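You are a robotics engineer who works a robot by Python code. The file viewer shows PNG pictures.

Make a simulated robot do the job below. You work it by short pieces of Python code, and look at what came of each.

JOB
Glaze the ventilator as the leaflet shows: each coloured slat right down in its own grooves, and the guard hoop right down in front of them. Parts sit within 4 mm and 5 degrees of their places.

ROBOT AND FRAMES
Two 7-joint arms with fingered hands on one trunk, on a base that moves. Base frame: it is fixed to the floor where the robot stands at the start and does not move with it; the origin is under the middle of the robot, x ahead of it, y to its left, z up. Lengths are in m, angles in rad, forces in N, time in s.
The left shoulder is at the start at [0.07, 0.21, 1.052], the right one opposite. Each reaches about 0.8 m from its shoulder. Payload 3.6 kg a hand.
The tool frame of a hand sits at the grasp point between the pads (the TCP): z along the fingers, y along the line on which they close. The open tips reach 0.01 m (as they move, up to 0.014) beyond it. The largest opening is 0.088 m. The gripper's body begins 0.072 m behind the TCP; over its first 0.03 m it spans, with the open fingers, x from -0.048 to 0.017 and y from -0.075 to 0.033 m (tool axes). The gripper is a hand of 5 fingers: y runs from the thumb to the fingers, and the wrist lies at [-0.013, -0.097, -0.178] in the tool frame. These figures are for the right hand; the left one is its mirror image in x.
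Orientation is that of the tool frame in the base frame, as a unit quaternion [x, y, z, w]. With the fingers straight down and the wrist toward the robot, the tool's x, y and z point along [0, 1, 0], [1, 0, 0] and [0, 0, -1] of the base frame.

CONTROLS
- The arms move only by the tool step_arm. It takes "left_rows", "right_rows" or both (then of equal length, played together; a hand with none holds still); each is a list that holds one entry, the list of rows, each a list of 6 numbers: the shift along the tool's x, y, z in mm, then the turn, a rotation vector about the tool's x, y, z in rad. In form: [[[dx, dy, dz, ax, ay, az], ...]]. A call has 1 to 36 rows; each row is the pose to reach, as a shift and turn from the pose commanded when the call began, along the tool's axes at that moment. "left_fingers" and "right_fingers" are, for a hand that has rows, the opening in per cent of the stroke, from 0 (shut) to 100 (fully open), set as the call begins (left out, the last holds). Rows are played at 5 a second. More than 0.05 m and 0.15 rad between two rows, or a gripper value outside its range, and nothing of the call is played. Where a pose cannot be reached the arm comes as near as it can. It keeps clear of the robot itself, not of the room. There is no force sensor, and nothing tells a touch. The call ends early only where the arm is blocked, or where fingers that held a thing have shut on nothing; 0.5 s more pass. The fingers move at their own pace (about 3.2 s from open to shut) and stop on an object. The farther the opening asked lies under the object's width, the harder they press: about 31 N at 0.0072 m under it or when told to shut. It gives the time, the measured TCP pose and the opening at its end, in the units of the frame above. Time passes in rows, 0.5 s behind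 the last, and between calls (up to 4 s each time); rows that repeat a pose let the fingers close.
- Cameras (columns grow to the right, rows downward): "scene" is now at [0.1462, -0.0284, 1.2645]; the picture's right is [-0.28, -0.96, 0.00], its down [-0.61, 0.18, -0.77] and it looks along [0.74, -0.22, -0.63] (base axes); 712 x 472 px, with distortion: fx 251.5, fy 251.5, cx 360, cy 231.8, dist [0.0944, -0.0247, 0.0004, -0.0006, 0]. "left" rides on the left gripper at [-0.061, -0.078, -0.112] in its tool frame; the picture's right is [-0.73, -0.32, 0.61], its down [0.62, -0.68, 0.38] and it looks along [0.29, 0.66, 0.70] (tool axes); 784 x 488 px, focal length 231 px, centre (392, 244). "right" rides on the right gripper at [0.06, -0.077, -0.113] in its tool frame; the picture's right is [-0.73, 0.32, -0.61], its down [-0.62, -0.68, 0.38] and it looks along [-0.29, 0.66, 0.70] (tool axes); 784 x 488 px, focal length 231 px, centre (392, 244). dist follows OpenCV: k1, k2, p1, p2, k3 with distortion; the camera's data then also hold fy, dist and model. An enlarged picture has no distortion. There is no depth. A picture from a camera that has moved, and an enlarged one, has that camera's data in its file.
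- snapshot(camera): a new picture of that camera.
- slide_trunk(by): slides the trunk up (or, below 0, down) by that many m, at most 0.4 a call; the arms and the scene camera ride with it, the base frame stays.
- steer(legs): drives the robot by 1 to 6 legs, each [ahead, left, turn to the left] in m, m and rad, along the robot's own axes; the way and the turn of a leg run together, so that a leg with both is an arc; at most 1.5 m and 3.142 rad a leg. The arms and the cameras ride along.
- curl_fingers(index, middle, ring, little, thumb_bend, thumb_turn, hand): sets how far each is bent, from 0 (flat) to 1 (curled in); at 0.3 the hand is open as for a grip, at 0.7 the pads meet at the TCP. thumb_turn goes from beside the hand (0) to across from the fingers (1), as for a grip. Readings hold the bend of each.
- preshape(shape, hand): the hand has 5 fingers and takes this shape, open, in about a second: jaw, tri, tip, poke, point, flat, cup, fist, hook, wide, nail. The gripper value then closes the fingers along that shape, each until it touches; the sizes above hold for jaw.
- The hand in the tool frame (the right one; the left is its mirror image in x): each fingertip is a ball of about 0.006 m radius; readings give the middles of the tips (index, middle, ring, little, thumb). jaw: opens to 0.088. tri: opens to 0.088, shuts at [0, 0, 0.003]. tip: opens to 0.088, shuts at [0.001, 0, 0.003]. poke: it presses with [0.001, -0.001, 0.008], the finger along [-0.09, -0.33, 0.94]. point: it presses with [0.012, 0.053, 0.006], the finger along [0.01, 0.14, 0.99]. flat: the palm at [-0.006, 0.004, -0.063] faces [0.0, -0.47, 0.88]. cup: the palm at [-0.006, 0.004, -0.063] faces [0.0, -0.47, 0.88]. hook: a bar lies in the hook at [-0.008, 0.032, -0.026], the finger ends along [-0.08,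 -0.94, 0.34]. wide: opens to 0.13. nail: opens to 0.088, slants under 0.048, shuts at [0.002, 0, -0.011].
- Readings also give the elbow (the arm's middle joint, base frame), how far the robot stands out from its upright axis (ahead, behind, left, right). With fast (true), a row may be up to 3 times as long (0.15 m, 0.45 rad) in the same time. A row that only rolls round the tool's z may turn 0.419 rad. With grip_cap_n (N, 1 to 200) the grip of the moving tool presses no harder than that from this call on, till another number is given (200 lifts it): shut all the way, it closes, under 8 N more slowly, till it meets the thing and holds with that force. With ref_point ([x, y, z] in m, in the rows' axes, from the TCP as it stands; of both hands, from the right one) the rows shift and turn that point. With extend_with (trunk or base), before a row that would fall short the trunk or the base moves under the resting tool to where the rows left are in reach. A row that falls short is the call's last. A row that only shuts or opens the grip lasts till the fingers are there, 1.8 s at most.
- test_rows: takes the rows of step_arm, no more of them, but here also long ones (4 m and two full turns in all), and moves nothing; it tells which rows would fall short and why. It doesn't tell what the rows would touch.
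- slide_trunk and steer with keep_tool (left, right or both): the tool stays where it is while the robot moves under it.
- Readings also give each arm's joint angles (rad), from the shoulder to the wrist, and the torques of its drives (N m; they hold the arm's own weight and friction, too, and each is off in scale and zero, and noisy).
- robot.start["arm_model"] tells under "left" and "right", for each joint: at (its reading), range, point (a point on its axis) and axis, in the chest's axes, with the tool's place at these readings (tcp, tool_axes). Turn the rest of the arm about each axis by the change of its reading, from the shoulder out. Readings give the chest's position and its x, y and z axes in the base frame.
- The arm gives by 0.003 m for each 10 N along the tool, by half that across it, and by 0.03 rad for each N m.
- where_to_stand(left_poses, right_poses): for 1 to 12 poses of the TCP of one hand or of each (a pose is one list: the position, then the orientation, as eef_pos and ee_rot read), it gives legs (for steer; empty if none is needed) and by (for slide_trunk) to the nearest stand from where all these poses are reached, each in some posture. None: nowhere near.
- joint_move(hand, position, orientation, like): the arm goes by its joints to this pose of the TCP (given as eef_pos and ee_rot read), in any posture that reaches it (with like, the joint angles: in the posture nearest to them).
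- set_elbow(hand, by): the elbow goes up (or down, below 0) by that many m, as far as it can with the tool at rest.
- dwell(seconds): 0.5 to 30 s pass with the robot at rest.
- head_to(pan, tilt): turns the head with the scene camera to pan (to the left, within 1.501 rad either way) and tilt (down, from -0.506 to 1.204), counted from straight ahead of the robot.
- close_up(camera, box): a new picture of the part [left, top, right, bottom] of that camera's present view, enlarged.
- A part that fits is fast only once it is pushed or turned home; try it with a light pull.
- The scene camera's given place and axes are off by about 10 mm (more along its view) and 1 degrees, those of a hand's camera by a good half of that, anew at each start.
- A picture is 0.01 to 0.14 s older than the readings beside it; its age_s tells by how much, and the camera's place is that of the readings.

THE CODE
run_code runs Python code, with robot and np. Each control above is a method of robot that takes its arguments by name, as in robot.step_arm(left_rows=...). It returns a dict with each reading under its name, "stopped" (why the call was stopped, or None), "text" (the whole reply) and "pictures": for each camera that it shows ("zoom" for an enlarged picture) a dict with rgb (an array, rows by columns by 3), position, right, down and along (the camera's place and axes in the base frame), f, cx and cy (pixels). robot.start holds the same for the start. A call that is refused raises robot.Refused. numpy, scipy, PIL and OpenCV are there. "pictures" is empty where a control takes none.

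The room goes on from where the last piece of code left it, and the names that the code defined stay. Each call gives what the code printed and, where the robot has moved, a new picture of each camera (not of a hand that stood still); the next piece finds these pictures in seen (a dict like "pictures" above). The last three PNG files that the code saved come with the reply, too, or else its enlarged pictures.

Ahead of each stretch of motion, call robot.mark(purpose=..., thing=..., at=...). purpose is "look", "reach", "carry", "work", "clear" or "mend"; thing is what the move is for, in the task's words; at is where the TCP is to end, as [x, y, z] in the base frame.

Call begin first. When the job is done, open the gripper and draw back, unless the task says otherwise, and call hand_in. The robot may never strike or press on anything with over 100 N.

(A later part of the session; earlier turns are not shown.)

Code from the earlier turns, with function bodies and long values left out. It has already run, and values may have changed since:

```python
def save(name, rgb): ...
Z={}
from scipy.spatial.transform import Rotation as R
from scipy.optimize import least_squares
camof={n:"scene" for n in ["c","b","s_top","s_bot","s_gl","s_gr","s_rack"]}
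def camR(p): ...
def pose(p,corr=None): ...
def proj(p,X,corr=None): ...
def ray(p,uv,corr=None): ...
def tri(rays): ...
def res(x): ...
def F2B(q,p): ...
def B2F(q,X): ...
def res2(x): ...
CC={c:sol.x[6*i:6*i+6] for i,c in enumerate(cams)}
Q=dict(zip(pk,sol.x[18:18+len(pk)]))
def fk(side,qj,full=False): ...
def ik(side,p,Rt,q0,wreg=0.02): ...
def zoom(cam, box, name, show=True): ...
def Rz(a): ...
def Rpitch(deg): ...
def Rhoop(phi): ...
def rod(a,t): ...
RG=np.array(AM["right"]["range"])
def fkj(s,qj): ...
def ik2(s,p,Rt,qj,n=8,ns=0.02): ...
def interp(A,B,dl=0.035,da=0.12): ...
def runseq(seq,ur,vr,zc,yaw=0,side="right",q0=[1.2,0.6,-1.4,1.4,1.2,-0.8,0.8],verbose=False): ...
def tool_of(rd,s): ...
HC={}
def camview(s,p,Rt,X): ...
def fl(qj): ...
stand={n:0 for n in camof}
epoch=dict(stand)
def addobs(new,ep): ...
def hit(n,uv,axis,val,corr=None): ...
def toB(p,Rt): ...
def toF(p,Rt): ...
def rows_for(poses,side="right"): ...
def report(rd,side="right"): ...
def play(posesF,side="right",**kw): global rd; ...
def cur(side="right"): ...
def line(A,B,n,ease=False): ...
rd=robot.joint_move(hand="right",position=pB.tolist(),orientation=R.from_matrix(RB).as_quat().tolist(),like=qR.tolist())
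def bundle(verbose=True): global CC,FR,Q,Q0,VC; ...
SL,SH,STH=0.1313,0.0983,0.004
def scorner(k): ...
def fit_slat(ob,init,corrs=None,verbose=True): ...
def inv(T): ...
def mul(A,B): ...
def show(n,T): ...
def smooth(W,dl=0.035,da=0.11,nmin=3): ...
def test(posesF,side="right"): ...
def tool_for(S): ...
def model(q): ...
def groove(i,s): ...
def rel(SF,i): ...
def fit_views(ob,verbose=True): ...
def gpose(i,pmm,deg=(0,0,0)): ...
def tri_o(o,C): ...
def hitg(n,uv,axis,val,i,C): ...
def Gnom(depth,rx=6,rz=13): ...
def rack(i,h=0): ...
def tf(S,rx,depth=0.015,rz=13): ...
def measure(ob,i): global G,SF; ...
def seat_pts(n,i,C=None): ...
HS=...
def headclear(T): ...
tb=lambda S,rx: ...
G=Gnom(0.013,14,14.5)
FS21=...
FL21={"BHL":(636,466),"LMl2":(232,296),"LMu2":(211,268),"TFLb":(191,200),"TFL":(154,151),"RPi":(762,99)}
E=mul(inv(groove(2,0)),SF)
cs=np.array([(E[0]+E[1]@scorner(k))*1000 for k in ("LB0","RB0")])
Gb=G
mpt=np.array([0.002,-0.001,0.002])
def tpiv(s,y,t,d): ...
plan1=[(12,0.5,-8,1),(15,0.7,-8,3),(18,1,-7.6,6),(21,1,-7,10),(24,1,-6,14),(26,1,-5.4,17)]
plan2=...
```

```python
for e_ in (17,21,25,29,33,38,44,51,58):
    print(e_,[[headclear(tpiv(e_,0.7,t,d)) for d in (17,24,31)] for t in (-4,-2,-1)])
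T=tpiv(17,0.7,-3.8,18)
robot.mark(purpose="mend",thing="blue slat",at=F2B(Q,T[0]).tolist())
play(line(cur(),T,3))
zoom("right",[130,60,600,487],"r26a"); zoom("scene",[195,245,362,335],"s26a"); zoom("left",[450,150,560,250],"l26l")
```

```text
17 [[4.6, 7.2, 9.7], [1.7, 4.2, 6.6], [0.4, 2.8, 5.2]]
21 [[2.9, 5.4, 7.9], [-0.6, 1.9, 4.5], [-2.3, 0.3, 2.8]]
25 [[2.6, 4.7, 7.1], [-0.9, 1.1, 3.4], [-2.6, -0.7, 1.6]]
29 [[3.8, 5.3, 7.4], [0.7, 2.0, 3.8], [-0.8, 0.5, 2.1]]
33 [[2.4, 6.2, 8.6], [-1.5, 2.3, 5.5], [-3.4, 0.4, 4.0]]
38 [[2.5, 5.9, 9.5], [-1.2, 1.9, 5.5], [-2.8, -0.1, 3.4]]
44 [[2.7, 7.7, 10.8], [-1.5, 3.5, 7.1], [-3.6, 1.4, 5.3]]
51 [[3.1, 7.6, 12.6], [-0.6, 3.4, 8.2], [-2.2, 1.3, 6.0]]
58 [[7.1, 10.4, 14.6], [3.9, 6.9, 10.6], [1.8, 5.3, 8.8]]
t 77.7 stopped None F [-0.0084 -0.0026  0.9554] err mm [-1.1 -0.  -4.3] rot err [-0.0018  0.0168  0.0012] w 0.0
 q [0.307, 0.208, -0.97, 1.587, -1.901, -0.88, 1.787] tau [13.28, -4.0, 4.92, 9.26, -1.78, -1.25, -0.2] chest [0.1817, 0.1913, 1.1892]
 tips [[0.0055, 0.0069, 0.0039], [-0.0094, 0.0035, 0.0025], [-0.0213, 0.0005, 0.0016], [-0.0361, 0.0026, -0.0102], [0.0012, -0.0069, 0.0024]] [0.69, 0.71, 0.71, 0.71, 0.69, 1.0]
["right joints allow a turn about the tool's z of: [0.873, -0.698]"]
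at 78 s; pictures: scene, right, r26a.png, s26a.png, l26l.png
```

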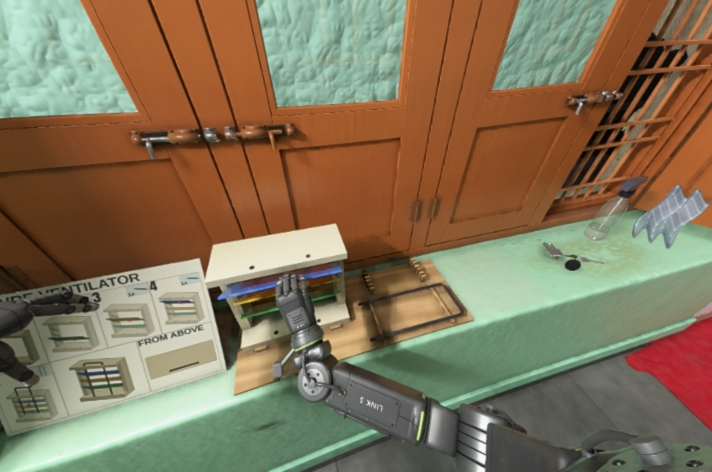

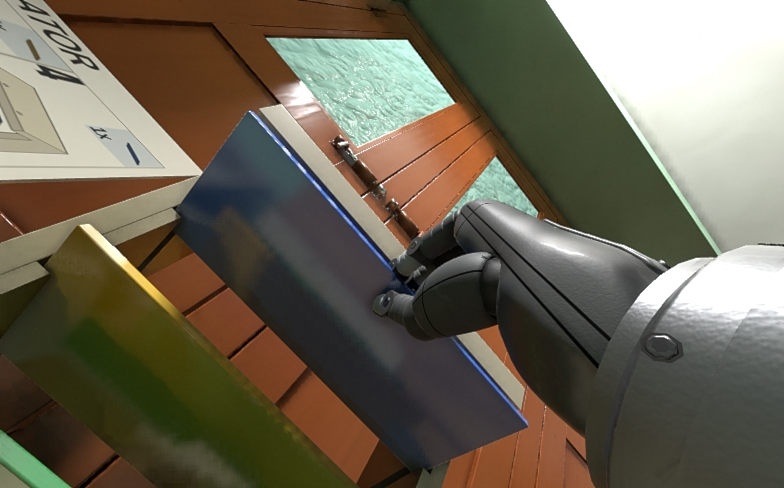

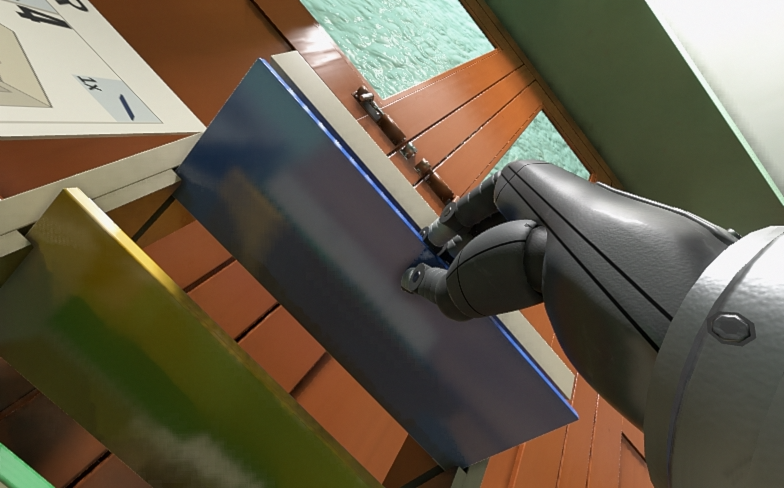

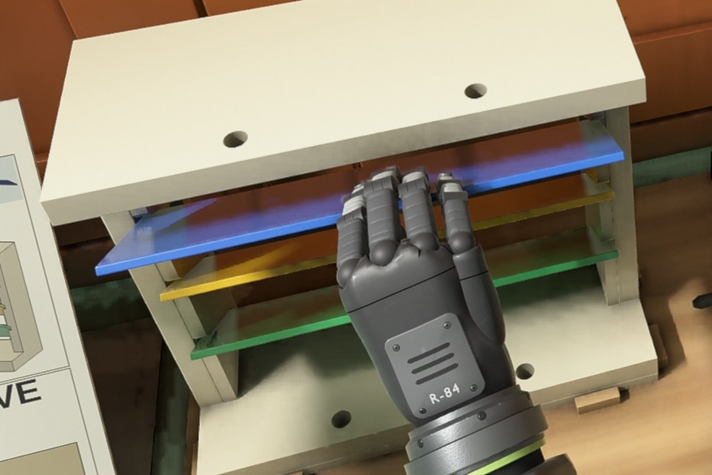

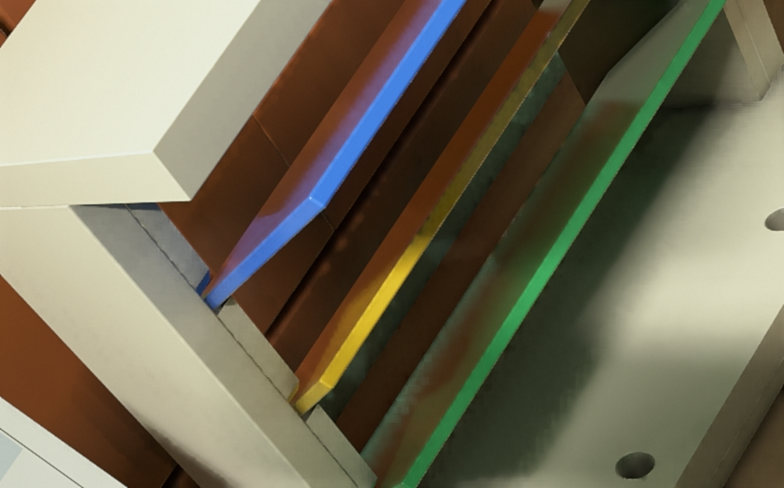

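```python
robot.mark(purpose="carry",thing="blue slat",at=F2B(Q,tpiv(73,0.5,-0.5,20)[0]).tolist())
play([tpiv(17.5,0.7,-4.2,18),tpiv(18,0.7,-4.2,19),tpiv(18.5,0.7,-4.1,21),tpiv(19,0.7,-4.0,23),tpiv(20,0.7,-3.8,25)],grip_cap_n=5)
zoom("right",[130,60,600,487],"r27a"); zoom("scene",[195,245,362,335],"s27a"); zoom("left",[450,70,620,250],"l27l")
```

```text
t 79.3 stopped None F [-0.0067 -0.0029  0.957 ] err mm [-1.4 -0.4 -0.6] rot err [0.003  0.005  0.0013] w 0.0
 q [0.372, 0.206, -1.035, 1.454, -2.042, -1.021, 1.941] tau [11.39, -3.75, 3.73, 6.3, -0.76, -0.56, -0.14] chest [0.1805, 0.1919, 1.1891]
 tips [[0.0053, 0.0064, 0.005], [-0.0094, 0.0029, 0.0027], [-0.0246, 0.0019, 0.0005], [-0.0351, 0.0027, -0.011], [0.0015, -0.0111, 0.0028]] [0.66, 0.7, 0.71, 0.71, 0.68, 1.0]
["right joints allow a turn about the tool's z of: [0.873, -0.873]"]
at 79 s; pictures: scene, right, r27a.png, s27a.png, l27l.png
```

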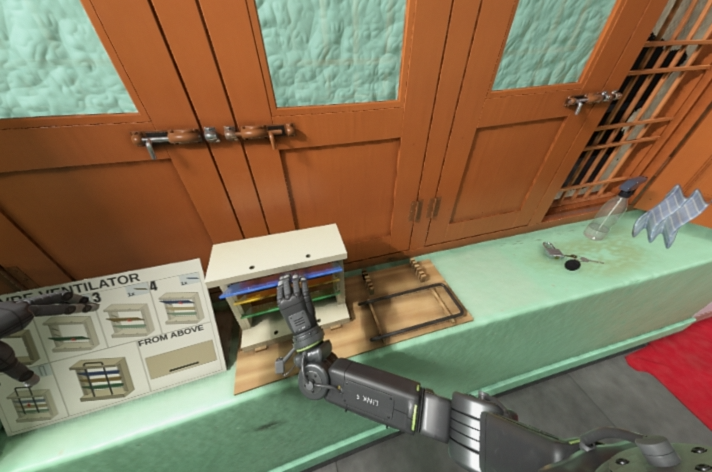

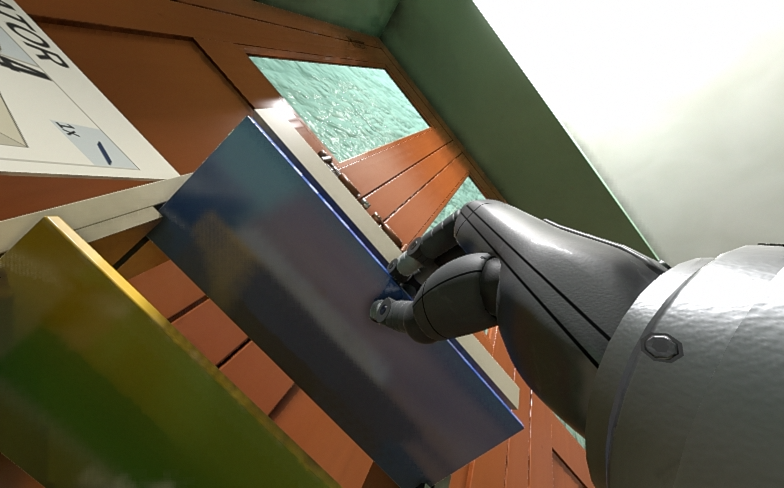

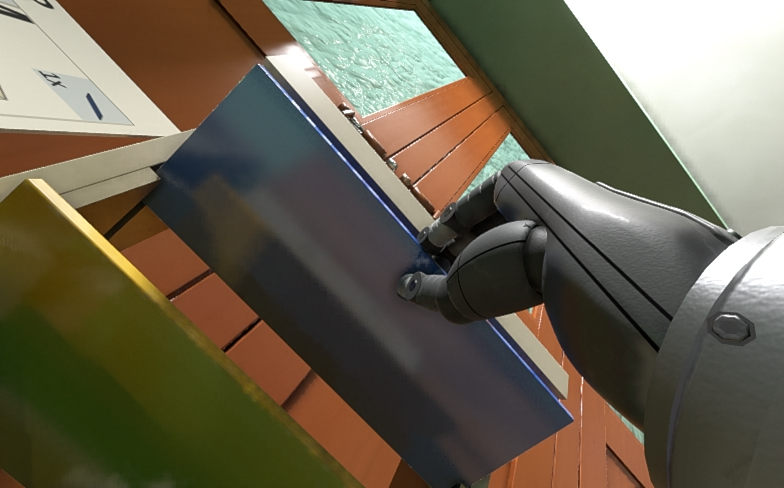

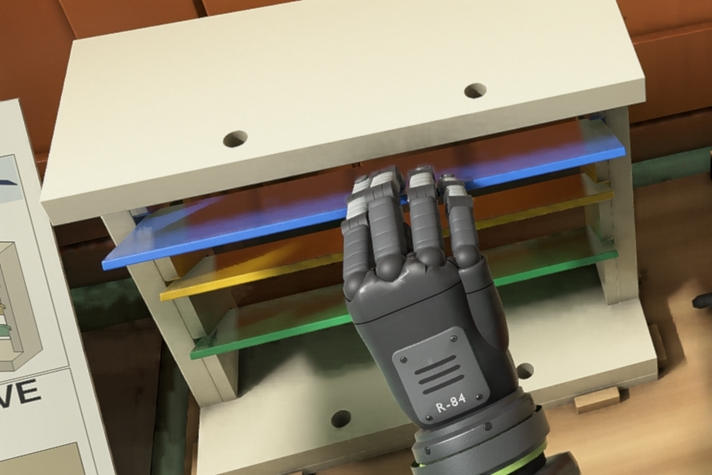

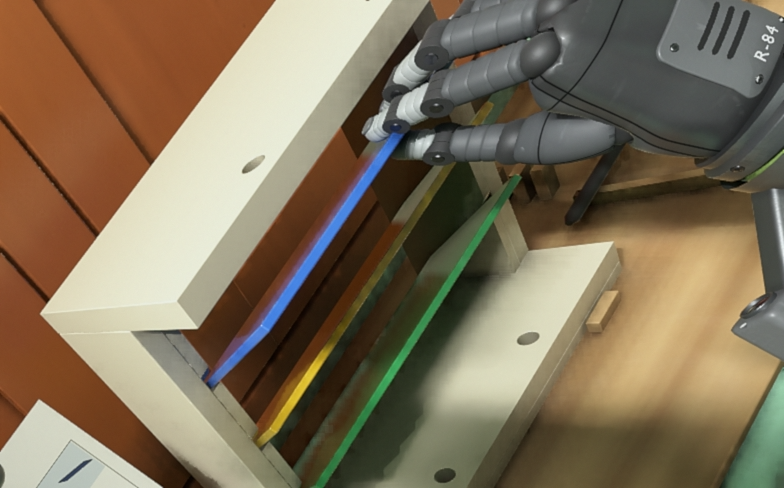

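```python
FL24={"THL":(253.5,164),"TFL":(178,301),"TFLb":(198,327),"TBL":(41,314),"BHR":(528,339),"BHL":(445,476),"BFR":(613,241)}
C=fit_views({"s27a":{"BHL":(341,419.5),"THL":(235,139),"THR":(475.5,91),"LPi":(238,398),"RPi":(608,304),"TFRb":(646,102),"TFR":(644,78),"TFL":(40,202)},"l27l":FL24,"r27a":{"TFL":(300,54),"LMl2":(158,180),"LMlg2":(150,167),"TFR":(568,374),"TFRb":(566,398)}})
ed=[]
for k,o in {"LT-":{"s27a":(105,271),"l27l":(272,332),"r27a":(258,64)},"RT-":{"s27a":(625,155),"r27a":(572,422)}}.items():
    X,e=tri_o(o,C); g=mul(inv(groove(2,0)),(B2F(Q,X),np.eye(3)))[0]*1000; print(k,g.round(1),np.round(e,4)); ed.append(g+[0,2,0])
TA=toF(*mul(pose(Z["r27a"],C["right"]-CC["right"]),inv(HC["right"]))); print(TA[0],headclear(TA))
for s in (-0.07,-0.08,-0.09,-0.1): print([hitg("s27a",uv,2,s,2,C) for uv in [(385,168),(420,167),(380,195)]])
ed=np.mean(ed,0); print(ed)
def tmove(e,y,d=0):
    Rg=groove(2,0)[1]; P0=groove(2,0)[0]+Rg@ed/1000; P1=groove(2,0)[0]+Rg@np.array([0,y,e-SH*1000])/1000; Rp=R.from_rotvec(-Rg[:,0]*np.radians(d)).as_matrix()
    return P1+Rp@(TA[0]-P0),Rp@cur0[1]
cur0=cur()
for e_ in (25,29,33,38,44,51,58,66,73): print(e_,[[headclear(tmove(e_,y,d)) for d in (0,5)] for y in (-4,-2,-1,0)])
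```

```text
scene [ 0.0004 -0.0001 -0.     -0.0008 -0.      0.0005] max res 1.1
right [-0.0011 -0.0011 -0.0008  0.0006  0.0011 -0.002 ] max res 6.5
left [-0.0013 -0.0001 -0.0005  0.0011  0.0007  0.0004] max res 1.2
LT- [129.8 -11.7 -75.8] [0.0004 0.0005 0.0001]
RT- [-131.8  -10.9  -74.6] [0.0001 0.0001]
[-0.0071 -0.003   0.9565] 7.9
[array([ -7.3,   8.9, -70. ]), array([-24.7,   5.6, -70. ]), array([ -2.4,  -4.3, -70. ])]
[array([ -8.1,  10. , -80. ]), array([-25.2,   6.7, -80. ]), array([ -3.2,  -3. , -80. ])]
[array([ -8.8,  11. , -90. ]), array([-25.6,   7.8, -90. ]), array([ -4. ,  -1.8, -90. ])]
[array([  -9.5,   12.1, -100. ]), array([ -26.1,    8.9, -100. ]), array([  -4.8,   -0.5, -100. ])]
[ -0.9611  -9.2656 -75.1644]
25 [[2.4, 3.6], [0.6, 1.9], [-0.2, 1.0], [-1.0, 0.2]]
29 [[1.5, 2.4], [-0.5, 0.5], [-1.5, -0.5], [-2.5, -1.5]]
33 [[2.3, 2.8], [0.5, 0.9], [-0.3, 0.0], [-1.2, -0.9]]
38 [[3.0, 5.0], [1.1, 3.1], [0.1, 2.1], [-0.8, 1.2]]
44 [[3.3, 4.9], [1.4, 2.9], [0.5, 2.0], [-0.4, 1.0]]
51 [[4.4, 7.3], [2.4, 5.3], [1.5, 4.3], [0.5, 3.4]]
58 [[5.9, 8.3], [4.1, 6.4], [3.2, 5.5], [2.4, 4.6]]
66 [[10.6, 12.4], [9.1, 10.9], [8.3, 10.1], [7.5, 9.4]]
73 [[15.1, 16.9], [13.6, 15.4], [12.8, 14.6], [12.0, 13.9]]
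at 79 s; pictures: none, as the robot has not moved
```

```python
def gt(s,n,x=0.003,Rt=None): return groove(2,0)[0]+groove(2,0)[1]@np.array([x,n,s]),(Rpitch(-3) if Rt is None else Rt)
R0=cur()[1]; x0_=cur()[0][1]
robot.mark(purpose="reach",thing="top edge of the blue slat",at=F2B(Q,gt(-0.0835,-0.0165)[0]).tolist())
A=gt(-0.0695,-0.0095,x0_,R0); B=gt(-0.0835,-0.0165,0.0)
Rm=line(A,B,2)[0][1]
path=[gt(-0.072,-0.010,x0_,R0),gt(-0.076,-0.011,x0_,line(A,B,5)[0][1]),gt(-0.080,-0.013,-0.001,Rm),gt(-0.0825,-0.0155,0,line(A,B,5)[3][1]),B]
r=test([A]+path+[gt(s,-0.007,0) for s in (-0.07,-0.05,-0.029)])
if "every row is in reach" in r["text"]:
    play(line(cur(),A,3),fingers=16)
    play(path)
    zoom("right",[130,60,600,487],"r28a"); zoom("scene",[195,245,362,335],"s28a"); zoom("left",[450,70,620,250],"l28l")
```

```text
9 every row is in reach
right fingertips at the last pose, as now bent (base frame): [[0.756, 0.134, 0.938], [0.752, 0.121, 0.935], [0.748, 0.106, 0.933], [0.735, 0.097, 0.933], [0.754, 0.131, 0.92]]
t 80.5 stopped None F [-0.01   -0.0035  0.9548] err mm [-0.7 -1.  -0.6] rot err [-0.0006 -0.0006  0.0078] w 0.0172
 q [0.368, 0.208, -1.042, 1.452, -2.053, -1.033, 1.944] tau [9.55, -3.2, 2.94, 5.09, -0.4, -0.28, -0.05] chest [0.1804, 0.192, 1.1891]
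 tips [[0.0053, 0.017, 0.0031], [-0.0085, 0.0131, 0.0034], [-0.0228, 0.0128, -0.0001], [-0.0362, 0.0148, -0.0108], [0.0, -0.0155, 0.0025]] [0.61, 0.64, 0.64, 0.64, 0.63, 1.0]
["right joints allow a turn about the tool's z of: [0.873, -0.873]"]
t 82.1 stopped None F [-0.0253 -0.0007  0.9577] err mm [-0.8 -0.7 -1.4] rot err [-0.0032 -0.001   0.0031] w 0.0145
 q [0.33, 0.129, -1.037, 1.426, -2.042, -1.18, 2.044] tau [8.15, -3.93, 2.66, 5.28, -0.4, -0.36, -0.06] chest [0.1804, 0.1921, 1.1891]
 tips [[0.0053, 0.0127, 0.004], [-0.0085, 0.0131, 0.0034], [-0.0231, 0.0139, -0.0002], [-0.0362, 0.0148, -0.0108], [0.0006, -0.0144, 0.0031]] [0.63, 0.64, 0.63, 0.64, 0.64, 1.0]
["right joints allow a turn about the tool's z of: [0.698, -1.047]"]
at 82 s; pictures: scene, right, r28a.png, s28a.png, l28l.png
```

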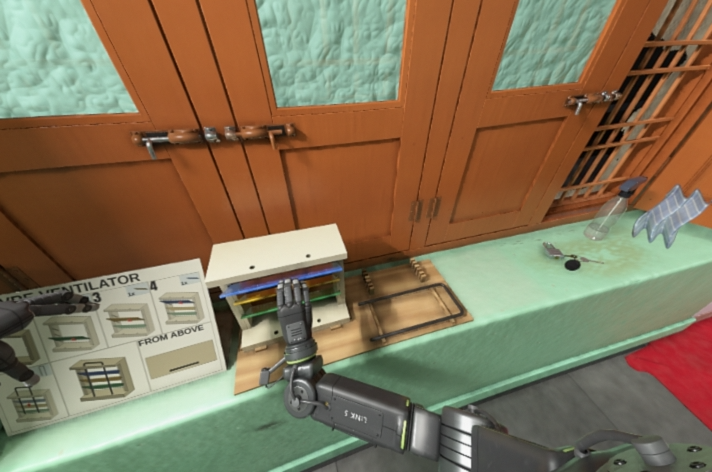

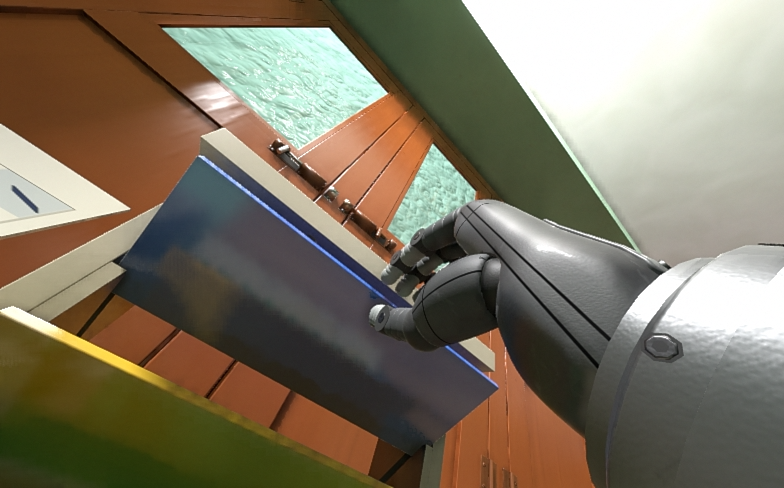

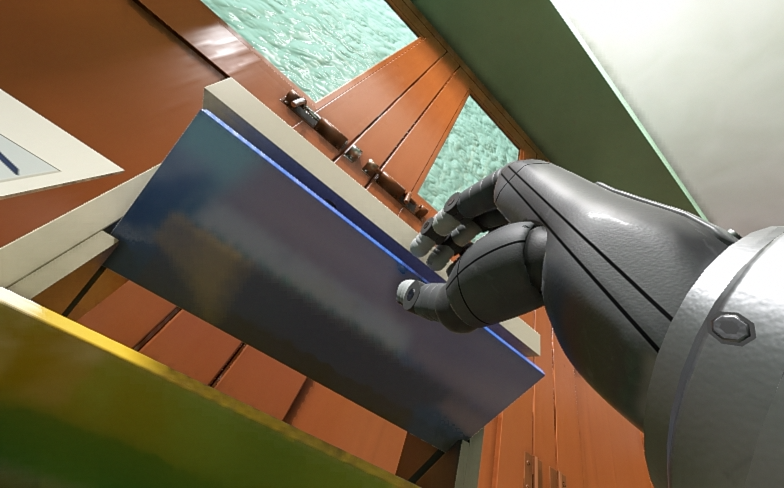

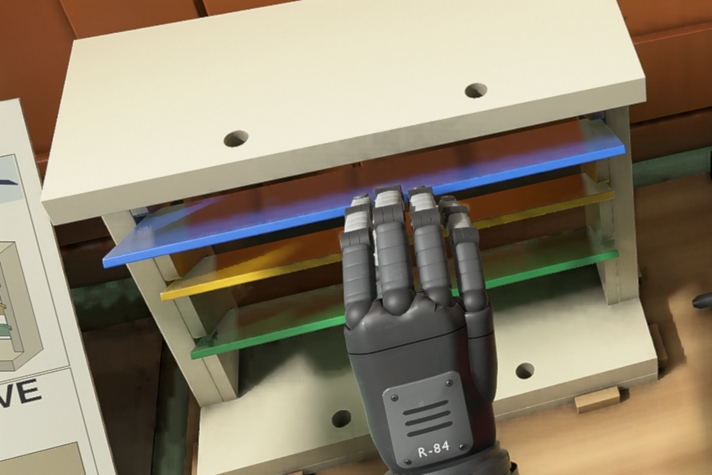

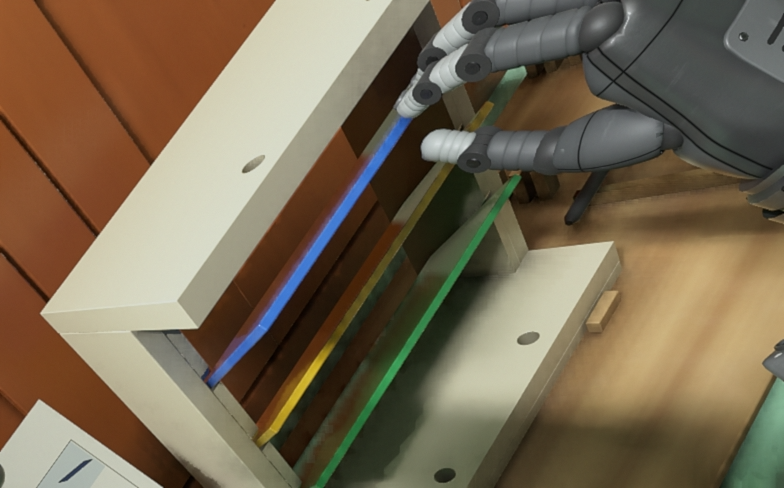

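```python
robot.mark(purpose="work",thing="blue slat",at=F2B(Q,gt(-0.029,-0.007,0)[0]).tolist())
HS0=HS.copy(); HS[:,1]+=np.array([1,3,5,2,4,1,0,3,0,3,2,1,0.5,0])*0.001
path=[gt(s,n,0.002) for s,n in ((-0.081,-0.015),(-0.0795,-0.013),(-0.078,-0.011),(-0.0755,-0.0092),(-0.072,-0.0082),(-0.068,-0.0078),(-0.064,-0.0075))]
print([headclear(T) for T in path],[headclear(gt(s,-0.0072,0)) for s in (-0.06,-0.055,-0.05,-0.04,-0.03)])
play([cur()],fingers=0,grip_cap_n=10)
play(path)
zoom("right",[130,60,600,487],"r29a"); zoom("scene",[195,245,362,335],"s29a"); zoom("left",[450,70,620,250],"l29l")
```

```text
[16.7, 14.6, 12.5, 10.9, 10.6, 8.4, 7.2] [6.9, 8.5, 8.0, 10.4, 13.1]
t 83.3 stopped None F [-0.0254 -0.0009  0.9579] err mm [-0.8 -0.9 -1.2] rot err [-0.0022  0.0001  0.    ] w 0.0002
 q [0.328, 0.129, -1.035, 1.426, -2.042, -1.18, 2.042] tau [8.42, -3.51, 2.54, 5.39, -0.53, -0.27, -0.06] chest [0.1804, 0.1921, 1.1891]
 tips [[0.0048, 0.0036, 0.0039], [-0.0096, 0.0026, 0.0033], [-0.0224, 0.003, 0.0001], [-0.0361, 0.0045, -0.01], [-0.0018, -0.0038, 0.0035]] [0.68, 0.71, 0.71, 0.71, 0.7, 1.0]
["right joints allow a turn about the tool's z of: [0.698, -1.047]"]
t 85.3 stopped None F [-0.004   0.0019  0.9534] err mm [-0.2 -0.1 -0. ] rot err [-0.003  -0.003   0.0011] w 0.0002
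 q [0.379, 0.098, -1.031, 1.325, -2.039, -1.19, 2.094] tau [8.81, -3.27, 2.63, 5.52, -0.42, -0.22, -0.09] chest [0.1805, 0.1922, 1.1891]
 tips [[0.0048, 0.0036, 0.0039], [-0.0096, 0.0026, 0.0033], [-0.0229, 0.0016, -0.0007], [-0.0361, 0.0045, -0.01], [-0.0004, -0.0017, 0.0018]] [0.69, 0.71, 0.71, 0.71, 0.7, 1.0]
["right joints allow a turn about the tool's z of: [0.524, -1.222]"]
at 86 s; pictures: scene, right, r29a.png, s29a.png, l29l.png
```

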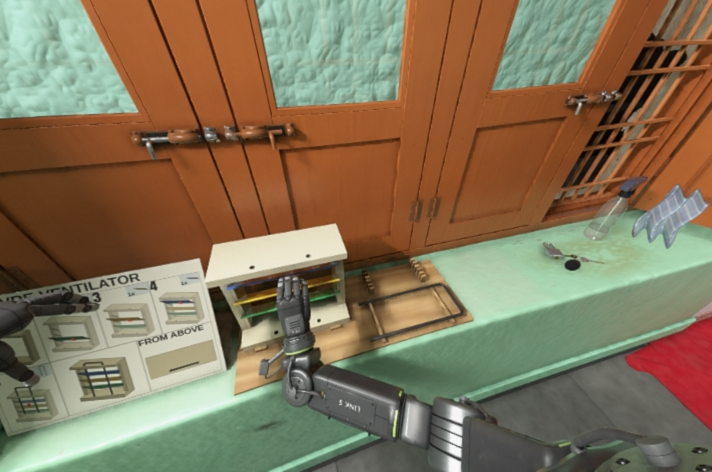

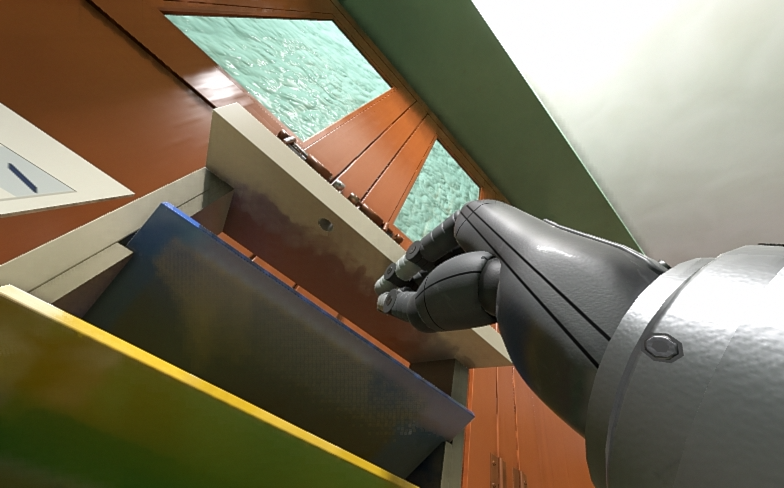

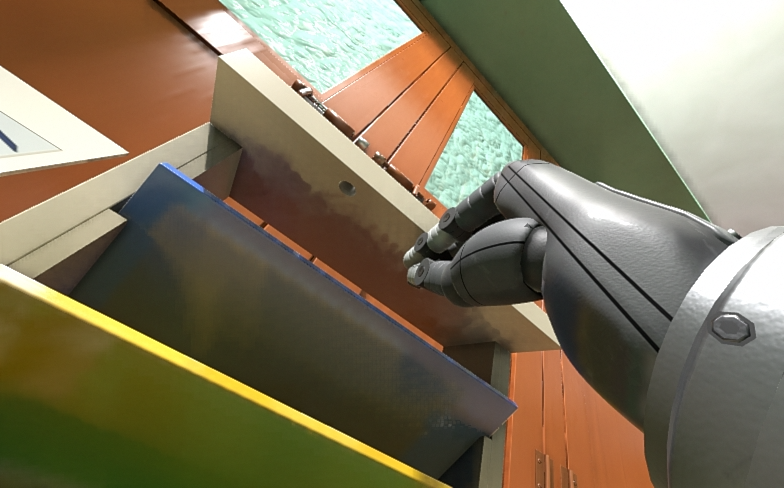

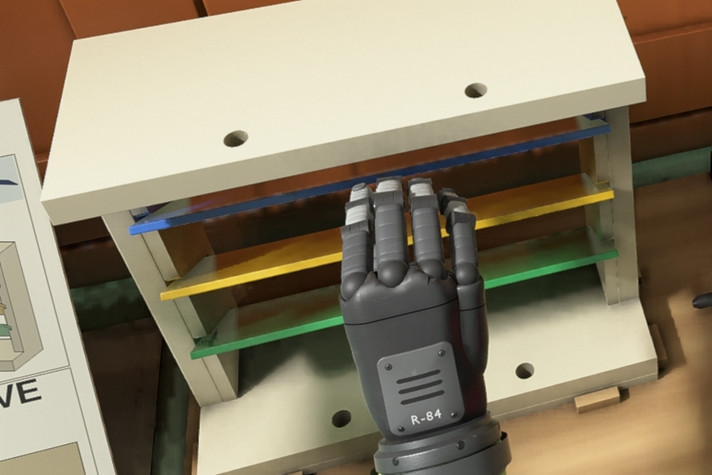

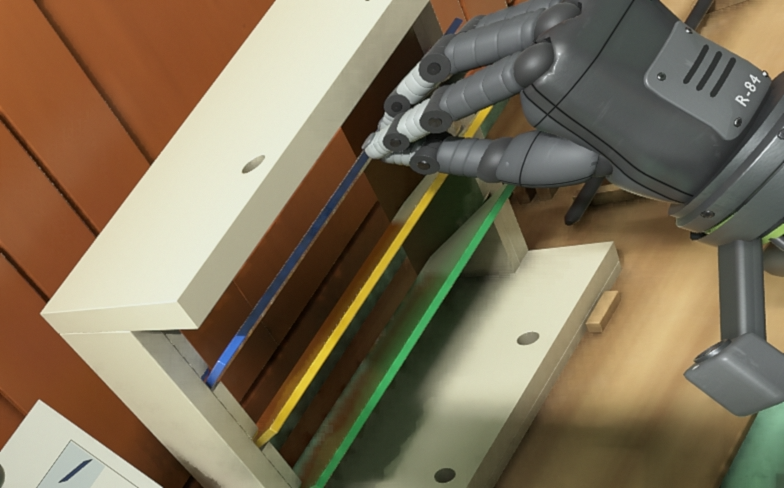

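```python
FS29={"BHL":(341,419),"THL":(235.5,138.5),"THR":(476,90.5),"BHR":(525,371),"LPi":(238,398),"RPi":(608,303),"TFRb":(646,102),"TFR":(644,77),"TFL":(41,202)}
C=fit_views({"s29a":FS29,"l29l":FL24,"r29a":{"TFL":(246,48),"TFLb":(218,56),"LMl2":(127,221),"LMlg2":(111,208)}})
for k,o in {"LT-":{"s29a":(131,236),"l29l":(228,366),"r29a":(160,163)},"RT-":{"s29a":(610,132),"r29a":(516,409),"l29l":(462,20)}}.items():
    X,e=tri_o(o,C); g=mul(inv(groove(2,0)),(B2F(Q,X),np.eye(3)))[0]*1000; print(k,g.round(1),np.round(e,4))
zoom("scene",[352,255,482,355],"s29h"); zoom("left",[590,5,784,165],"l29h"); zoom("scene",[425,272,480,330],"s29c")
```

```text
scene [ 0.0004 -0.     -0.0002 -0.0009  0.0003  0.0009] max res 1.6
right [ 0.     -0.0013 -0.0008  0.0001 -0.0007  0.0014] max res 1.8
left [-0.0013 -0.0001 -0.0004  0.0011  0.0006  0.0004] max res 1.2
LT- [129.8  -3.5 -26.4] [0.0004 0.0004 0.0001]
RT- [-132.5   -2.4  -24.6] [0.0007 0.0008 0.0012]
at 86 s; pictures: s29h.png, l29h.png, s29c.png
```

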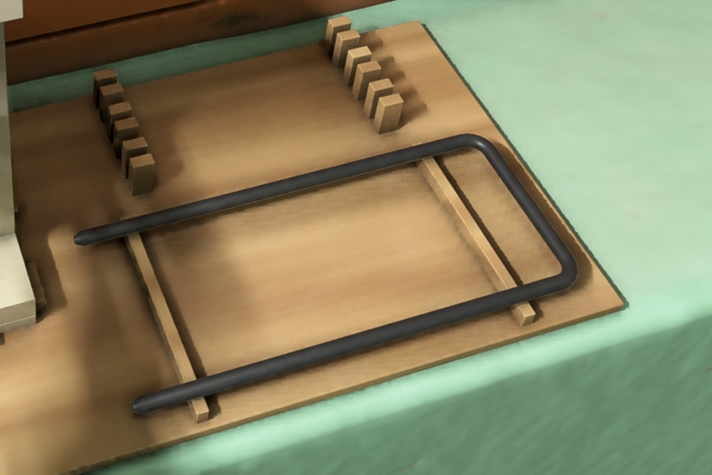

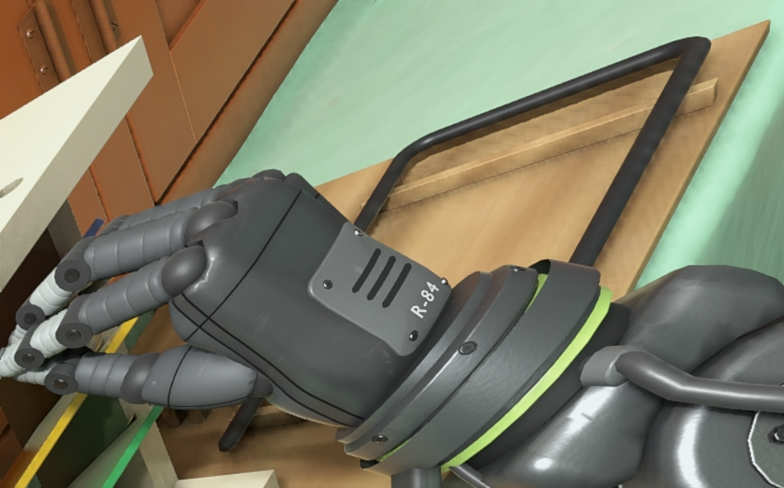

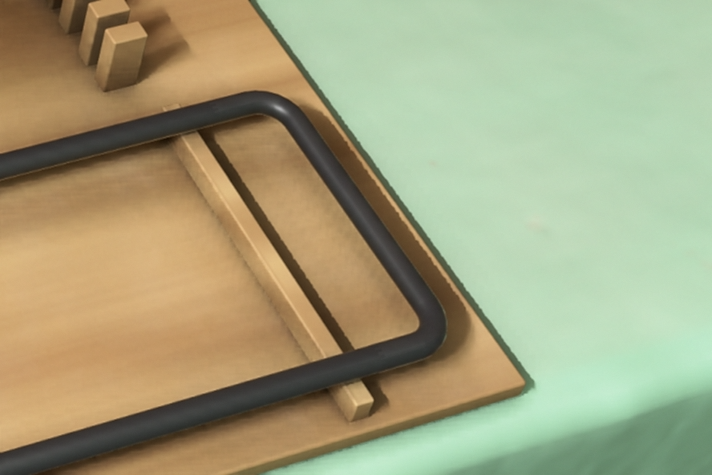

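```python
C29=C
def cr(n): return C29[camof[n]] if "29" in n else CC[camof[n]]+VC.get((epoch.get(n),camof[n]),0)
def rayF(n,uv,corr=None):
    q=Q if stand.get(n,1) else Q0; c,d=ray(Z[n],uv,cr(n) if corr is None else corr); a=B2F(q,c); return a,B2F(q,c+d)-a
stand["s_hoop"]=0; epoch["s_hoop"]=0
L={"bar":[("s29c",(318,152)),("s29c",(408,283)),("l29h",(470,122)),("l29h",(640,63)),("le1",(611,186)),("r1",(490,381))],
"far":[("s29c",(20,162)),("s29c",(210,113)),("s29h",(110,231)),("l29h",(380,193)),("r19a",(140,175)),("r19a",(420,469)),("r20a",(140,163)),("r20a",(420,467))],
"near":[("s29c",(40,454)),("s29c",(380,357)),("s29h",(170,397)),("l29h",(600,231)),("l29h",(675,91))]}
def fh(x):
    u0,v0,z0,a=x; out=[]
    for k,l in L.items():
        P0=np.array([u0+{"bar":0,"far":.06,"near":-.06}[k],v0,z0]); D=np.array([1,a,0]) if k=="bar" else np.array([-a,1,0])
        for n,uv in l:
            c,d=rayF(n,uv); nn=np.cross(d,D); out.append((P0-c)@nn/np.linalg.norm(nn))
    return np.array(out)*1000
s=least_squares(fh,[-0.018,-0.487,0.725,0],x_scale=0.01); print(s.x,s.fun.round(1)); HB=s.x
print("tips",hit("s29h",(74,240),2,HB[2],cr("s29h")),hit("s29h",(132,408),2,HB[2],cr("s29h")),hit("r19a",(104,144),2,HB[2]),hit("r20a",(99,124),2,HB[2]))
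c1,d1=rayF("r20a",(200,247)); c2,d2=rayF("r20a",(219,229)); print("dia",np.linalg.norm(d1-d2)*np.linalg.norm(hit("r20a",(210,238),2,HB[2])-c1))
print("rail L",[hit("s29h",uv,2,HB[2]-0.005,cr("s29h")) for uv in [(194,414),(207,410)]],"rail R",[hit("s29c",uv,2,HB[2]-0.005,cr("s29c")) for uv in [(355,406),(374,401)]])
print("board",tri([rayF("s29c",(526,383)),rayF("l29h",(766,20))]))
Rc=cur()[1]
for phi in (65,75,85):
    seqA=[("now",cur()[0],Rc),("back",(-0.045,-0.03,0.96),Rpitch(10)),("m1",(-0.03,-0.27,0.92),Rz(-0.3)@Rpitch(55)),("m2",(-0.02,-0.44,0.83),Rz(-1.1)@Rpitch(90)),("over",(-0.018,-0.487,0.76),Rhoop(phi)),("g",(-0.018,-0.487,0.718),Rhoop(phi)),
    ("a30",(-0.018,-0.448,0.85),Rhoop(phi)),("a60",(-0.018,-0.338,0.96),Rhoop(phi)),("a82",(-0.018,-0.23,0.995),Rhoop(phi)),("off",(-0.018,-0.23,1.03),Rhoop(phi))]
    print(phi); runseq(seqA,-0.547,-0.021,1.189,q0=rd["right_joint angles"],verbose=True)
```

```text
[-0.0188 -0.4869  0.7266 -0.0024] [ 0.   0.7 -1.9  0.5 -0.9  0.9  1.1  0.7  1.3 -1.1 -1.3 -1.2 -1.4  0.3  0.3  0.6  1.6  0.4 -0.7]
tips [ 0.0405 -0.1851  0.7266] [-0.0799 -0.1849  0.7266] [ 0.0413 -0.1847  0.7266] [ 0.0421 -0.1856  0.7266]
dia 0.01083168254312034
rail L [array([-0.0914, -0.2195,  0.7216]), array([-0.0913, -0.2277,  0.7216])] rail R [array([-0.0921, -0.4402,  0.7216]), array([-0.0923, -0.448 ,  0.7216])]
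board (array([-0.0941, -0.5155,  0.708 ]), [np.float64(0.00146569911868471), np.float64(0.0014656991186847593)])
65
back [ 0.05  0.13 -0.78  1.77 -1.96 -0.83  1.83] 0.47 [-0.44 -0.25  0.88]
m1 [-0.04  0.27 -0.17  2.19 -0.42 -1.03  0.65] 0.32 [-0.46 -0.31  0.89]
m2 [ 0.54 -0.2   0.66  1.58 -0.74 -1.3   0.4 ] 0.12 [-0.3  -0.19  0.94]
over [ 1.01 -0.    1.38  0.95 -1.14 -1.22  0.66] 0.13 [-0.22 -0.26  1.03]
g [ 1.02  0.07  1.55  0.76 -1.29 -1.06  0.74] 0.28 [-0.22 -0.28  1.03]
a30 [ 1.42 -0.2   1.8   1.3  -1.6  -1.09  0.49] 0.2 [-0.18 -0.2   1.14]
a60 [ 1.94 -0.4   2.2   1.6  -2.07 -0.96  0.68] -0.02 [-0.2  -0.13  1.28]
a82 [ 2.26 -0.4   2.57  1.66 -2.46 -0.86  1.1 ] -0.08 [-0.24 -0.13  1.35]
off [ 2.33 -0.4   2.57  1.65 -2.51 -0.94  1.11] -0.07 [-0.25 -0.13  1.37]
75
back [ 0.05  0.13 -0.78  1.77 -1.96 -0.83  1.83] 0.47 [-0.44 -0.25  0.88]
m1 [-0.04  0.27 -0.17  2.19 -0.42 -1.03  0.65] 0.32 [-0.46 -0.31  0.89]
m2 [ 0.54 -0.2   0.66  1.58 -0.74 -1.3   0.4 ] 0.12 [-0.3  -0.19  0.94]
over [ 0.92 -0.09  1.24  1.05 -1.15 -1.16  0.75] 0.15 [-0.23 -0.23  1.01]
g [ 0.95 -0.04  1.41  0.88 -1.3  -1.    0.83] 0.33 [-0.23 -0.25  1.01]
a30 [ 1.33 -0.31  1.67  1.37 -1.58 -1.02  0.56] 0.09 [-0.19 -0.16  1.11]
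a60 [ 1.99 -0.4   2.3   1.63 -2.29 -0.79  0.88] -0.07 [-0.21 -0.13  1.29]
a82 [ 2.27 -0.4   2.57  1.68 -2.66 -0.81  1.31] -0.13 [-0.24 -0.13  1.36]
off [ 2.35 -0.4   2.57  1.67 -2.69 -0.88  1.3 ] -0.13 [-0.26 -0.13  1.37]
85
back [ 0.05  0.13 -0.78  1.77 -1.96 -0.83  1.83] 0.47 [-0.44 -0.25  0.88]
m1 [-0.04  0.27 -0.17  2.19 -0.42 -1.03  0.65] 0.32 [-0.46 -0.31  0.89]
m2 [ 0.54 -0.2   0.66  1.58 -0.74 -1.3   0.4 ] 0.12 [-0.3  -0.19  0.94]
over [ 0.82 -0.14  1.09  1.1  -1.19 -1.11  0.89] 0.18 [-0.25 -0.21  0.99]
g [ 0.83 -0.11  1.2   0.93 -1.3  -0.98  0.99] 0.27 [-0.24 -0.23  0.99]
a30 [ 1.   -0.36  1.21  1.41 -1.38 -1.16  0.7 ] 0.04 [-0.22 -0.15  1.04]
a60 [ 0.98 -0.4   0.84  1.69 -1.49 -1.41  0.69] -0.18 [-0.23 -0.13  1.04]
a82 [ 0.92 -0.4   0.53  1.76 -1.73 -1.41  0.74] -0.36 [-0.23 -0.12  1.04]
off [ 1.02 -0.4   0.56  1.77 -1.83 -1.41  0.68] -0.39 [-0.22 -0.13  1.06]
at 86 s; pictures: none, as the robot has not moved
```

```python
def family(p,Rt,o,yaw=0,N=40,seed=0):
    rng=np.random.default_rng(seed); out=[]; Y=Rz(-yaw)
    for k in range(N):
        q0=RG[:,0]+(RG[:,1]-RG[:,0])*rng.uniform(0.1,0.9,7); q0[5]=-abs(q0[5])
        qj,e,mg,el=ik2("right",Y@(np.array(p)-o),Y@Rt,q0,50,0.06)
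        if e<1e-3 and not any(np.abs(qj-x[0]).max()<0.4 for x in out): out.append((qj,mg,Y.T@el+o))
    return sorted(out,key=lambda x:-x[1])
O=np.array([-0.547,-0.021,1.189])
RN=lambda pit: Rz(np.pi/2)@Rpitch(pit)
for nm,p,Rt,o in [("A grasp",(-0.018,-0.487,0.72),Rhoop(70),O),("A 60",(-0.018,-0.338,0.96),Rhoop(70),O),("A 82",(-0.018,-0.23,1.02),Rhoop(70),O),("A 82 55",(-0.018,-0.23,1.02),Rhoop(55),O),("A 82 up",(-0.018,-0.23,1.02),Rhoop(70),O+[0,0,.2]),
 ("top",(0.015,0,1.31),Rpitch(75),O+[0,0,.21]),("down",(0.015,0,1.01),Rpitch(75),O+[0,0,.21]),("top low",(0.015,0,1.31),Rpitch(75),O),
 ("N grasp",(-0.018,-0.487,0.72),RN(95),O+[.05,-.08,0]),("N 82",(-0.018,-0.23,1.02),RN(85),O+[.05,-.08,0]),("N top",(0.015,0,1.31),Rpitch(75),O+[.05,-.08,.21]),("N down",(0.015,0,1.01),Rpitch(75),O+[.05,-.08,.21])]:
    print(nm)
    for qj,mg,el in family(p,Rt,o,N=16)[:3]: print("   ",qj.round(2),round(mg,2),el.round(2))
```

```text
A grasp
    [ 1.17  0.8  -1.9   0.84 -1.71  0.96 -1.34] 0.45 [-0.27 -0.43  1.09]
    [ 1.16  0.8  -1.88  0.84  1.42 -0.97  1.8 ] 0.45 [-0.27 -0.43  1.09]
    [ 1.21  0.04  2.    0.84  1.35  0.8  -2.38] 0.44 [-0.2  -0.27  1.07]
A 60
    [-0.97  2.47  0.52  1.61 -1.32  1.15 -0.91] 0.1 [-0.26 -0.41  1.31]
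    [-0.97  2.47  0.52  1.61  1.82 -1.15  2.23] 0.1 [-0.26 -0.41  1.31]
    [ 2.04  0.8  -2.36  1.61 -1.49  1.32 -0.88] 0.1 [-0.27 -0.44  1.27]
A 82
    [ 2.2   0.52 -2.41  1.64  1.92 -1.33  2.4 ] 0.09 [-0.24 -0.37  1.33]
    [ 2.2   0.52 -2.41  1.64 -1.23  1.33 -0.74] 0.09 [-0.24 -0.37  1.33]
A 82 55
    [ 2.13  0.71 -2.3   1.64  1.96 -1.26  2.29] 0.16 [-0.26 -0.41  1.31]
    [ 2.13  0.71 -2.3   1.64 -1.18  1.26 -0.86] 0.16 [-0.26 -0.41  1.31]
A 82 up
    [ 1.63  0.53 -2.24  1.48 -1.64  1.18 -0.58] 0.23 [-0.2  -0.37  1.39]
    [ 1.63  0.53 -2.24  1.48  1.5  -1.18  2.56] 0.23 [-0.2  -0.37  1.39]
top
    [ 2.23  0.18 -2.14  1.79 -1.99  1.06 -1.35] 0.36 [-0.23 -0.26  1.57]
    [ 2.22  0.18 -2.13  1.79  1.15 -1.06  1.79] 0.35 [-0.23 -0.26  1.57]
down
    [ 0.42  0.01 -0.78  1.47 -0.37 -1.13  0.88] 0.28 [-0.34 -0.21  1.13]
    [ 1.25  0.19 -1.96  1.47  0.27 -1.18  1.86] 0.23 [-0.19 -0.26  1.29]
    [ 0.3  -0.13 -0.57  1.47  2.66  1.05 -2.46] 0.2 [-0.37 -0.17  1.12]
top low
    [ 2.54  0.14 -2.05  1.4  -1.41  1.12 -1.94] 0.29 [-0.3  -0.25  1.44]
    [ 2.54  0.15 -2.05  1.4   1.73 -1.12  1.21] 0.29 [-0.3  -0.25  1.44]
N grasp
    [ 1.11  0.85 -1.87  0.82 -0.67  1.04  1.12] 0.37 [-0.23 -0.52  1.08]
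    [ 0.99  0.87 -1.61  0.82  2.26 -1.1  -1.96] 0.32 [-0.24 -0.53  1.07]
    [ 1.29  0.2   2.36  0.82 -1.61 -1.35 -2.72] 0.06 [-0.15 -0.39  1.09]
N 82
    [ 1.72  0.92 -1.77  1.76  2.22 -0.97 -0.95] 0.44 [-0.22 -0.54  1.21]
    [-0.96  2.41  0.71  1.76 -0.35  0.74  1.79] 0.15 [-0.22 -0.5   1.31]
    [-1.06  2.34  0.86  1.76  2.61 -0.79 -1.22] 0.09 [-0.22 -0.52  1.29]
N top
    [ 2.31 -0.08 -2.1   1.74 -1.85  1.1  -1.21] 0.31 [-0.19 -0.26  1.59]
    [ 2.3  -0.08 -2.1   1.74  1.29 -1.1   1.93] 0.31 [-0.19 -0.26  1.59]
N down
    [ 0.35 -0.17 -0.87  1.43 -0.55 -1.21  0.96] 0.2 [-0.31 -0.24  1.13]
    [ 1.44 -0.16 -2.27  1.43 -2.61  1.22 -0.96] 0.19 [-0.14 -0.24  1.34]
    [ 0.29 -0.22 -0.78  1.43  2.52  1.16 -2.26] 0.18 [-0.33 -0.22  1.12]
at 86 s; pictures: none, as the robot has not moved
```

```python
HL=0.3017
Rroll=lambda d: R.from_rotvec([0,0,np.radians(d)]).as_matrix()
RH=Rhoop(72)@Rroll(-8)
barc=np.array([HB[0],HB[1],HB[2]-0.001])
def tbar(pb,Rt=RH,zb=-0.006): return np.asarray(pb)-Rt@np.array([0.003,-0.001,zb]),Rt
def arcpt(a):
    a=np.radians(a)
    if a<np.radians(26): return np.array([barc[0],-0.2195-0.2674*np.cos(a)+0.005*np.sin(a),barc[2]-0.005+0.2674*np.sin(a)+0.005*np.cos(a)])
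    return np.array([barc[0],-0.1865-HL*np.cos(a),0.7095+HL*np.sin(a)])
print(arcpt(25.9),arcpt(26.1))
W=[cur(),(np.array([-0.04,-0.02,0.955]),Rpitch(5)),(np.array([-0.03,-0.2,0.94]),Rpitch(42)),(np.array([0.03,-0.34,0.90]),Rz(-0.15)@Rpitch(80)),(np.array([0.01,-0.45,0.83]),Rz(-0.95)@Rpitch(100)),tbar(barc+[0,0,0.042])]
path=smooth(W,0.04,0.135)
r=test(path); r=test(path[::2]+[path[-1]]+[tbar(arcpt(a)) for a in (0,20,40,60,72,82)]+[tbar(arcpt(82)+[0,0,0.03])])
qj=np.array(rd["right_joint angles"])
for p,Rt in path:
    qj,e,mg,el=ik2("right",p-O,Rt,qj); print(qj.round(2),round(mg,2))
```

```text
[-0.0188 -0.4579  0.8419] [-0.0188 -0.4574  0.8422]
24 every row is in reach
right fingertips at the last pose, as now bent (base frame): [[0.641, -0.346, 0.756], [0.627, -0.346, 0.757], [0.613, -0.346, 0.759], [0.6, -0.351, 0.768], [0.635, -0.34, 0.76]]
20 every row is in reach
right fingertips at the last pose, as now bent (base frame): [[0.679, -0.091, 1.027], [0.664, -0.091, 1.027], [0.65, -0.091, 1.03], [0.637, -0.095, 1.038], [0.672, -0.085, 1.031]]
[ 0.28  0.11 -0.95  1.44 -2.07 -1.1   2.05] 0.31
[ 0.14  0.13 -0.87  1.62 -2.06 -0.97  1.96] 0.45
[ 0.05  0.17 -0.77  1.78 -1.9  -0.82  1.83] 0.57
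[-0.02  0.22 -0.66  1.93 -1.66 -0.69  1.63] 0.58
[-0.07  0.28 -0.54  2.05 -1.31 -0.61  1.37] 0.46
[-0.07  0.38 -0.47  2.14 -0.93 -0.65  1.13] 0.37
[-0.04  0.51 -0.42  2.19 -0.6  -0.76  0.99] 0.32
[ 0.02  0.62 -0.38  2.2  -0.32 -0.85  0.9 ] 0.31
[ 0.12  0.72 -0.37  2.15 -0.07 -0.93  0.84] 0.37
[ 0.24  0.81 -0.41  2.05  0.14 -0.99  0.81] 0.42
[ 0.39  0.88 -0.5   1.94  0.32 -1.03  0.81] 0.38
[ 0.51  0.92 -0.6   1.83  0.45 -1.08  0.81] 0.34
[ 0.6   0.95 -0.69  1.75  0.54 -1.12  0.84] 0.29
[ 0.68  0.96 -0.77  1.68  0.6  -1.17  0.9 ] 0.25
[ 0.75  0.98 -0.85  1.61  0.64 -1.21  0.98] 0.21
[ 0.81  0.98 -0.93  1.55  0.67 -1.24  1.07] 0.18
[ 0.86  0.98 -1.01  1.48  0.71 -1.26  1.18] 0.16
[ 0.91  0.98 -1.09  1.42  0.75 -1.27  1.29] 0.15
[ 0.95  0.98 -1.17  1.36  0.8  -1.26  1.39] 0.15
[ 0.98  0.98 -1.25  1.29  0.86 -1.24  1.5 ] 0.17
[ 1.01  0.98 -1.33  1.24  0.92 -1.21  1.6 ] 0.21
[ 1.02  0.98 -1.41  1.18  0.99 -1.16  1.69] 0.25
[ 1.05  0.98 -1.5   1.15  1.06 -1.12  1.76] 0.29
[ 1.09  0.97 -1.59  1.13  1.12 -1.09  1.8 ] 0.33
at 86 s; pictures: scene
```

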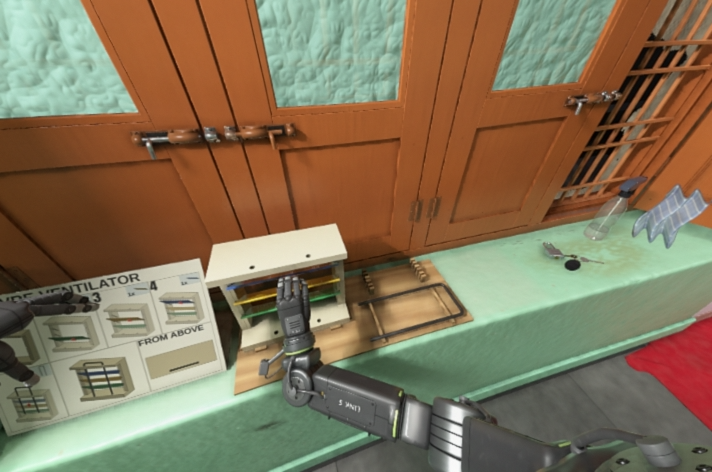

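```python
RH0=Rhoop(83)@Rroll(-8)
def tbar(pb,Rt=RH0,zb=-0.005): return np.asarray(pb)-Rt@np.array([0.003,-0.001,zb]),Rt
W=[cur(),(np.array([-0.045,-0.02,0.953]),Rpitch(5)),(np.array([-0.042,-0.2,0.935]),Rpitch(42)),(np.array([0.025,-0.34,0.895]),Rz(-0.15)@Rpitch(78)),(np.array([0.01,-0.45,0.825]),Rz(-0.95)@Rpitch(96)),tbar(barc+[0,0,0.036])]
path=smooth(W,0.04,0.13); r=test(path); r2_=test(path[::2]+[path[-1],tbar(barc)]+[tbar(arcpt(a),RH) for a in (20,40,60,72,82)])
if "every row is in reach" in r["text"] and "every row is in reach" in r2_["text"]:
    robot.mark(purpose="reach",thing="guard hoop",at=F2B(Q,tbar(barc)[0]).tolist())
    play(path,fingers=24,grip_cap_n=200)
    zoom("right",[200,130,600,487],"r30a"); zoom("left",[630,0,784,90],"l30a"); zoom("scene",[410,255,490,335],"s30a")
```

```text
24 every row is in reach
right fingertips at the last pose, as now bent (base frame): [[0.641, -0.348, 0.752], [0.627, -0.349, 0.752], [0.613, -0.348, 0.755], [0.6, -0.351, 0.765], [0.635, -0.342, 0.754]]
19 every row is in reach
right fingertips at the last pose, as now bent (base frame): [[0.678, -0.091, 0.998], [0.664, -0.091, 0.998], [0.65, -0.091, 1.001], [0.637, -0.096, 1.009], [0.672, -0.085, 1.002]]
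t 91.5 stopped None F [-0.0221 -0.4883  0.7554] err mm [-0.5 -0.6 -1. ] rot err [-0.001   0.001   0.0027] w 0.0193
 q [0.675, 0.836, -0.869, 1.182, 0.527, -1.379, 1.749] tau [11.48, 5.66, 4.77, 2.6, -0.46, -0.08, -0.05] chest [0.1806, 0.1915, 1.1888]
 tips [[0.0049, 0.0171, 0.0041], [-0.0106, 0.0156, 0.0042], [-0.0227, 0.0172, 0.0005], [-0.0366, 0.0181, -0.0101], [-0.0008, -0.0174, 0.0034]] [0.6, 0.6, 0.6, 0.61, 0.61, 1.0]
["right joints allow a turn about the tool's z of: [0.698, -1.222]"]
at 92 s; pictures: scene, right, r30a.png, l30a.png, s30a.png
```

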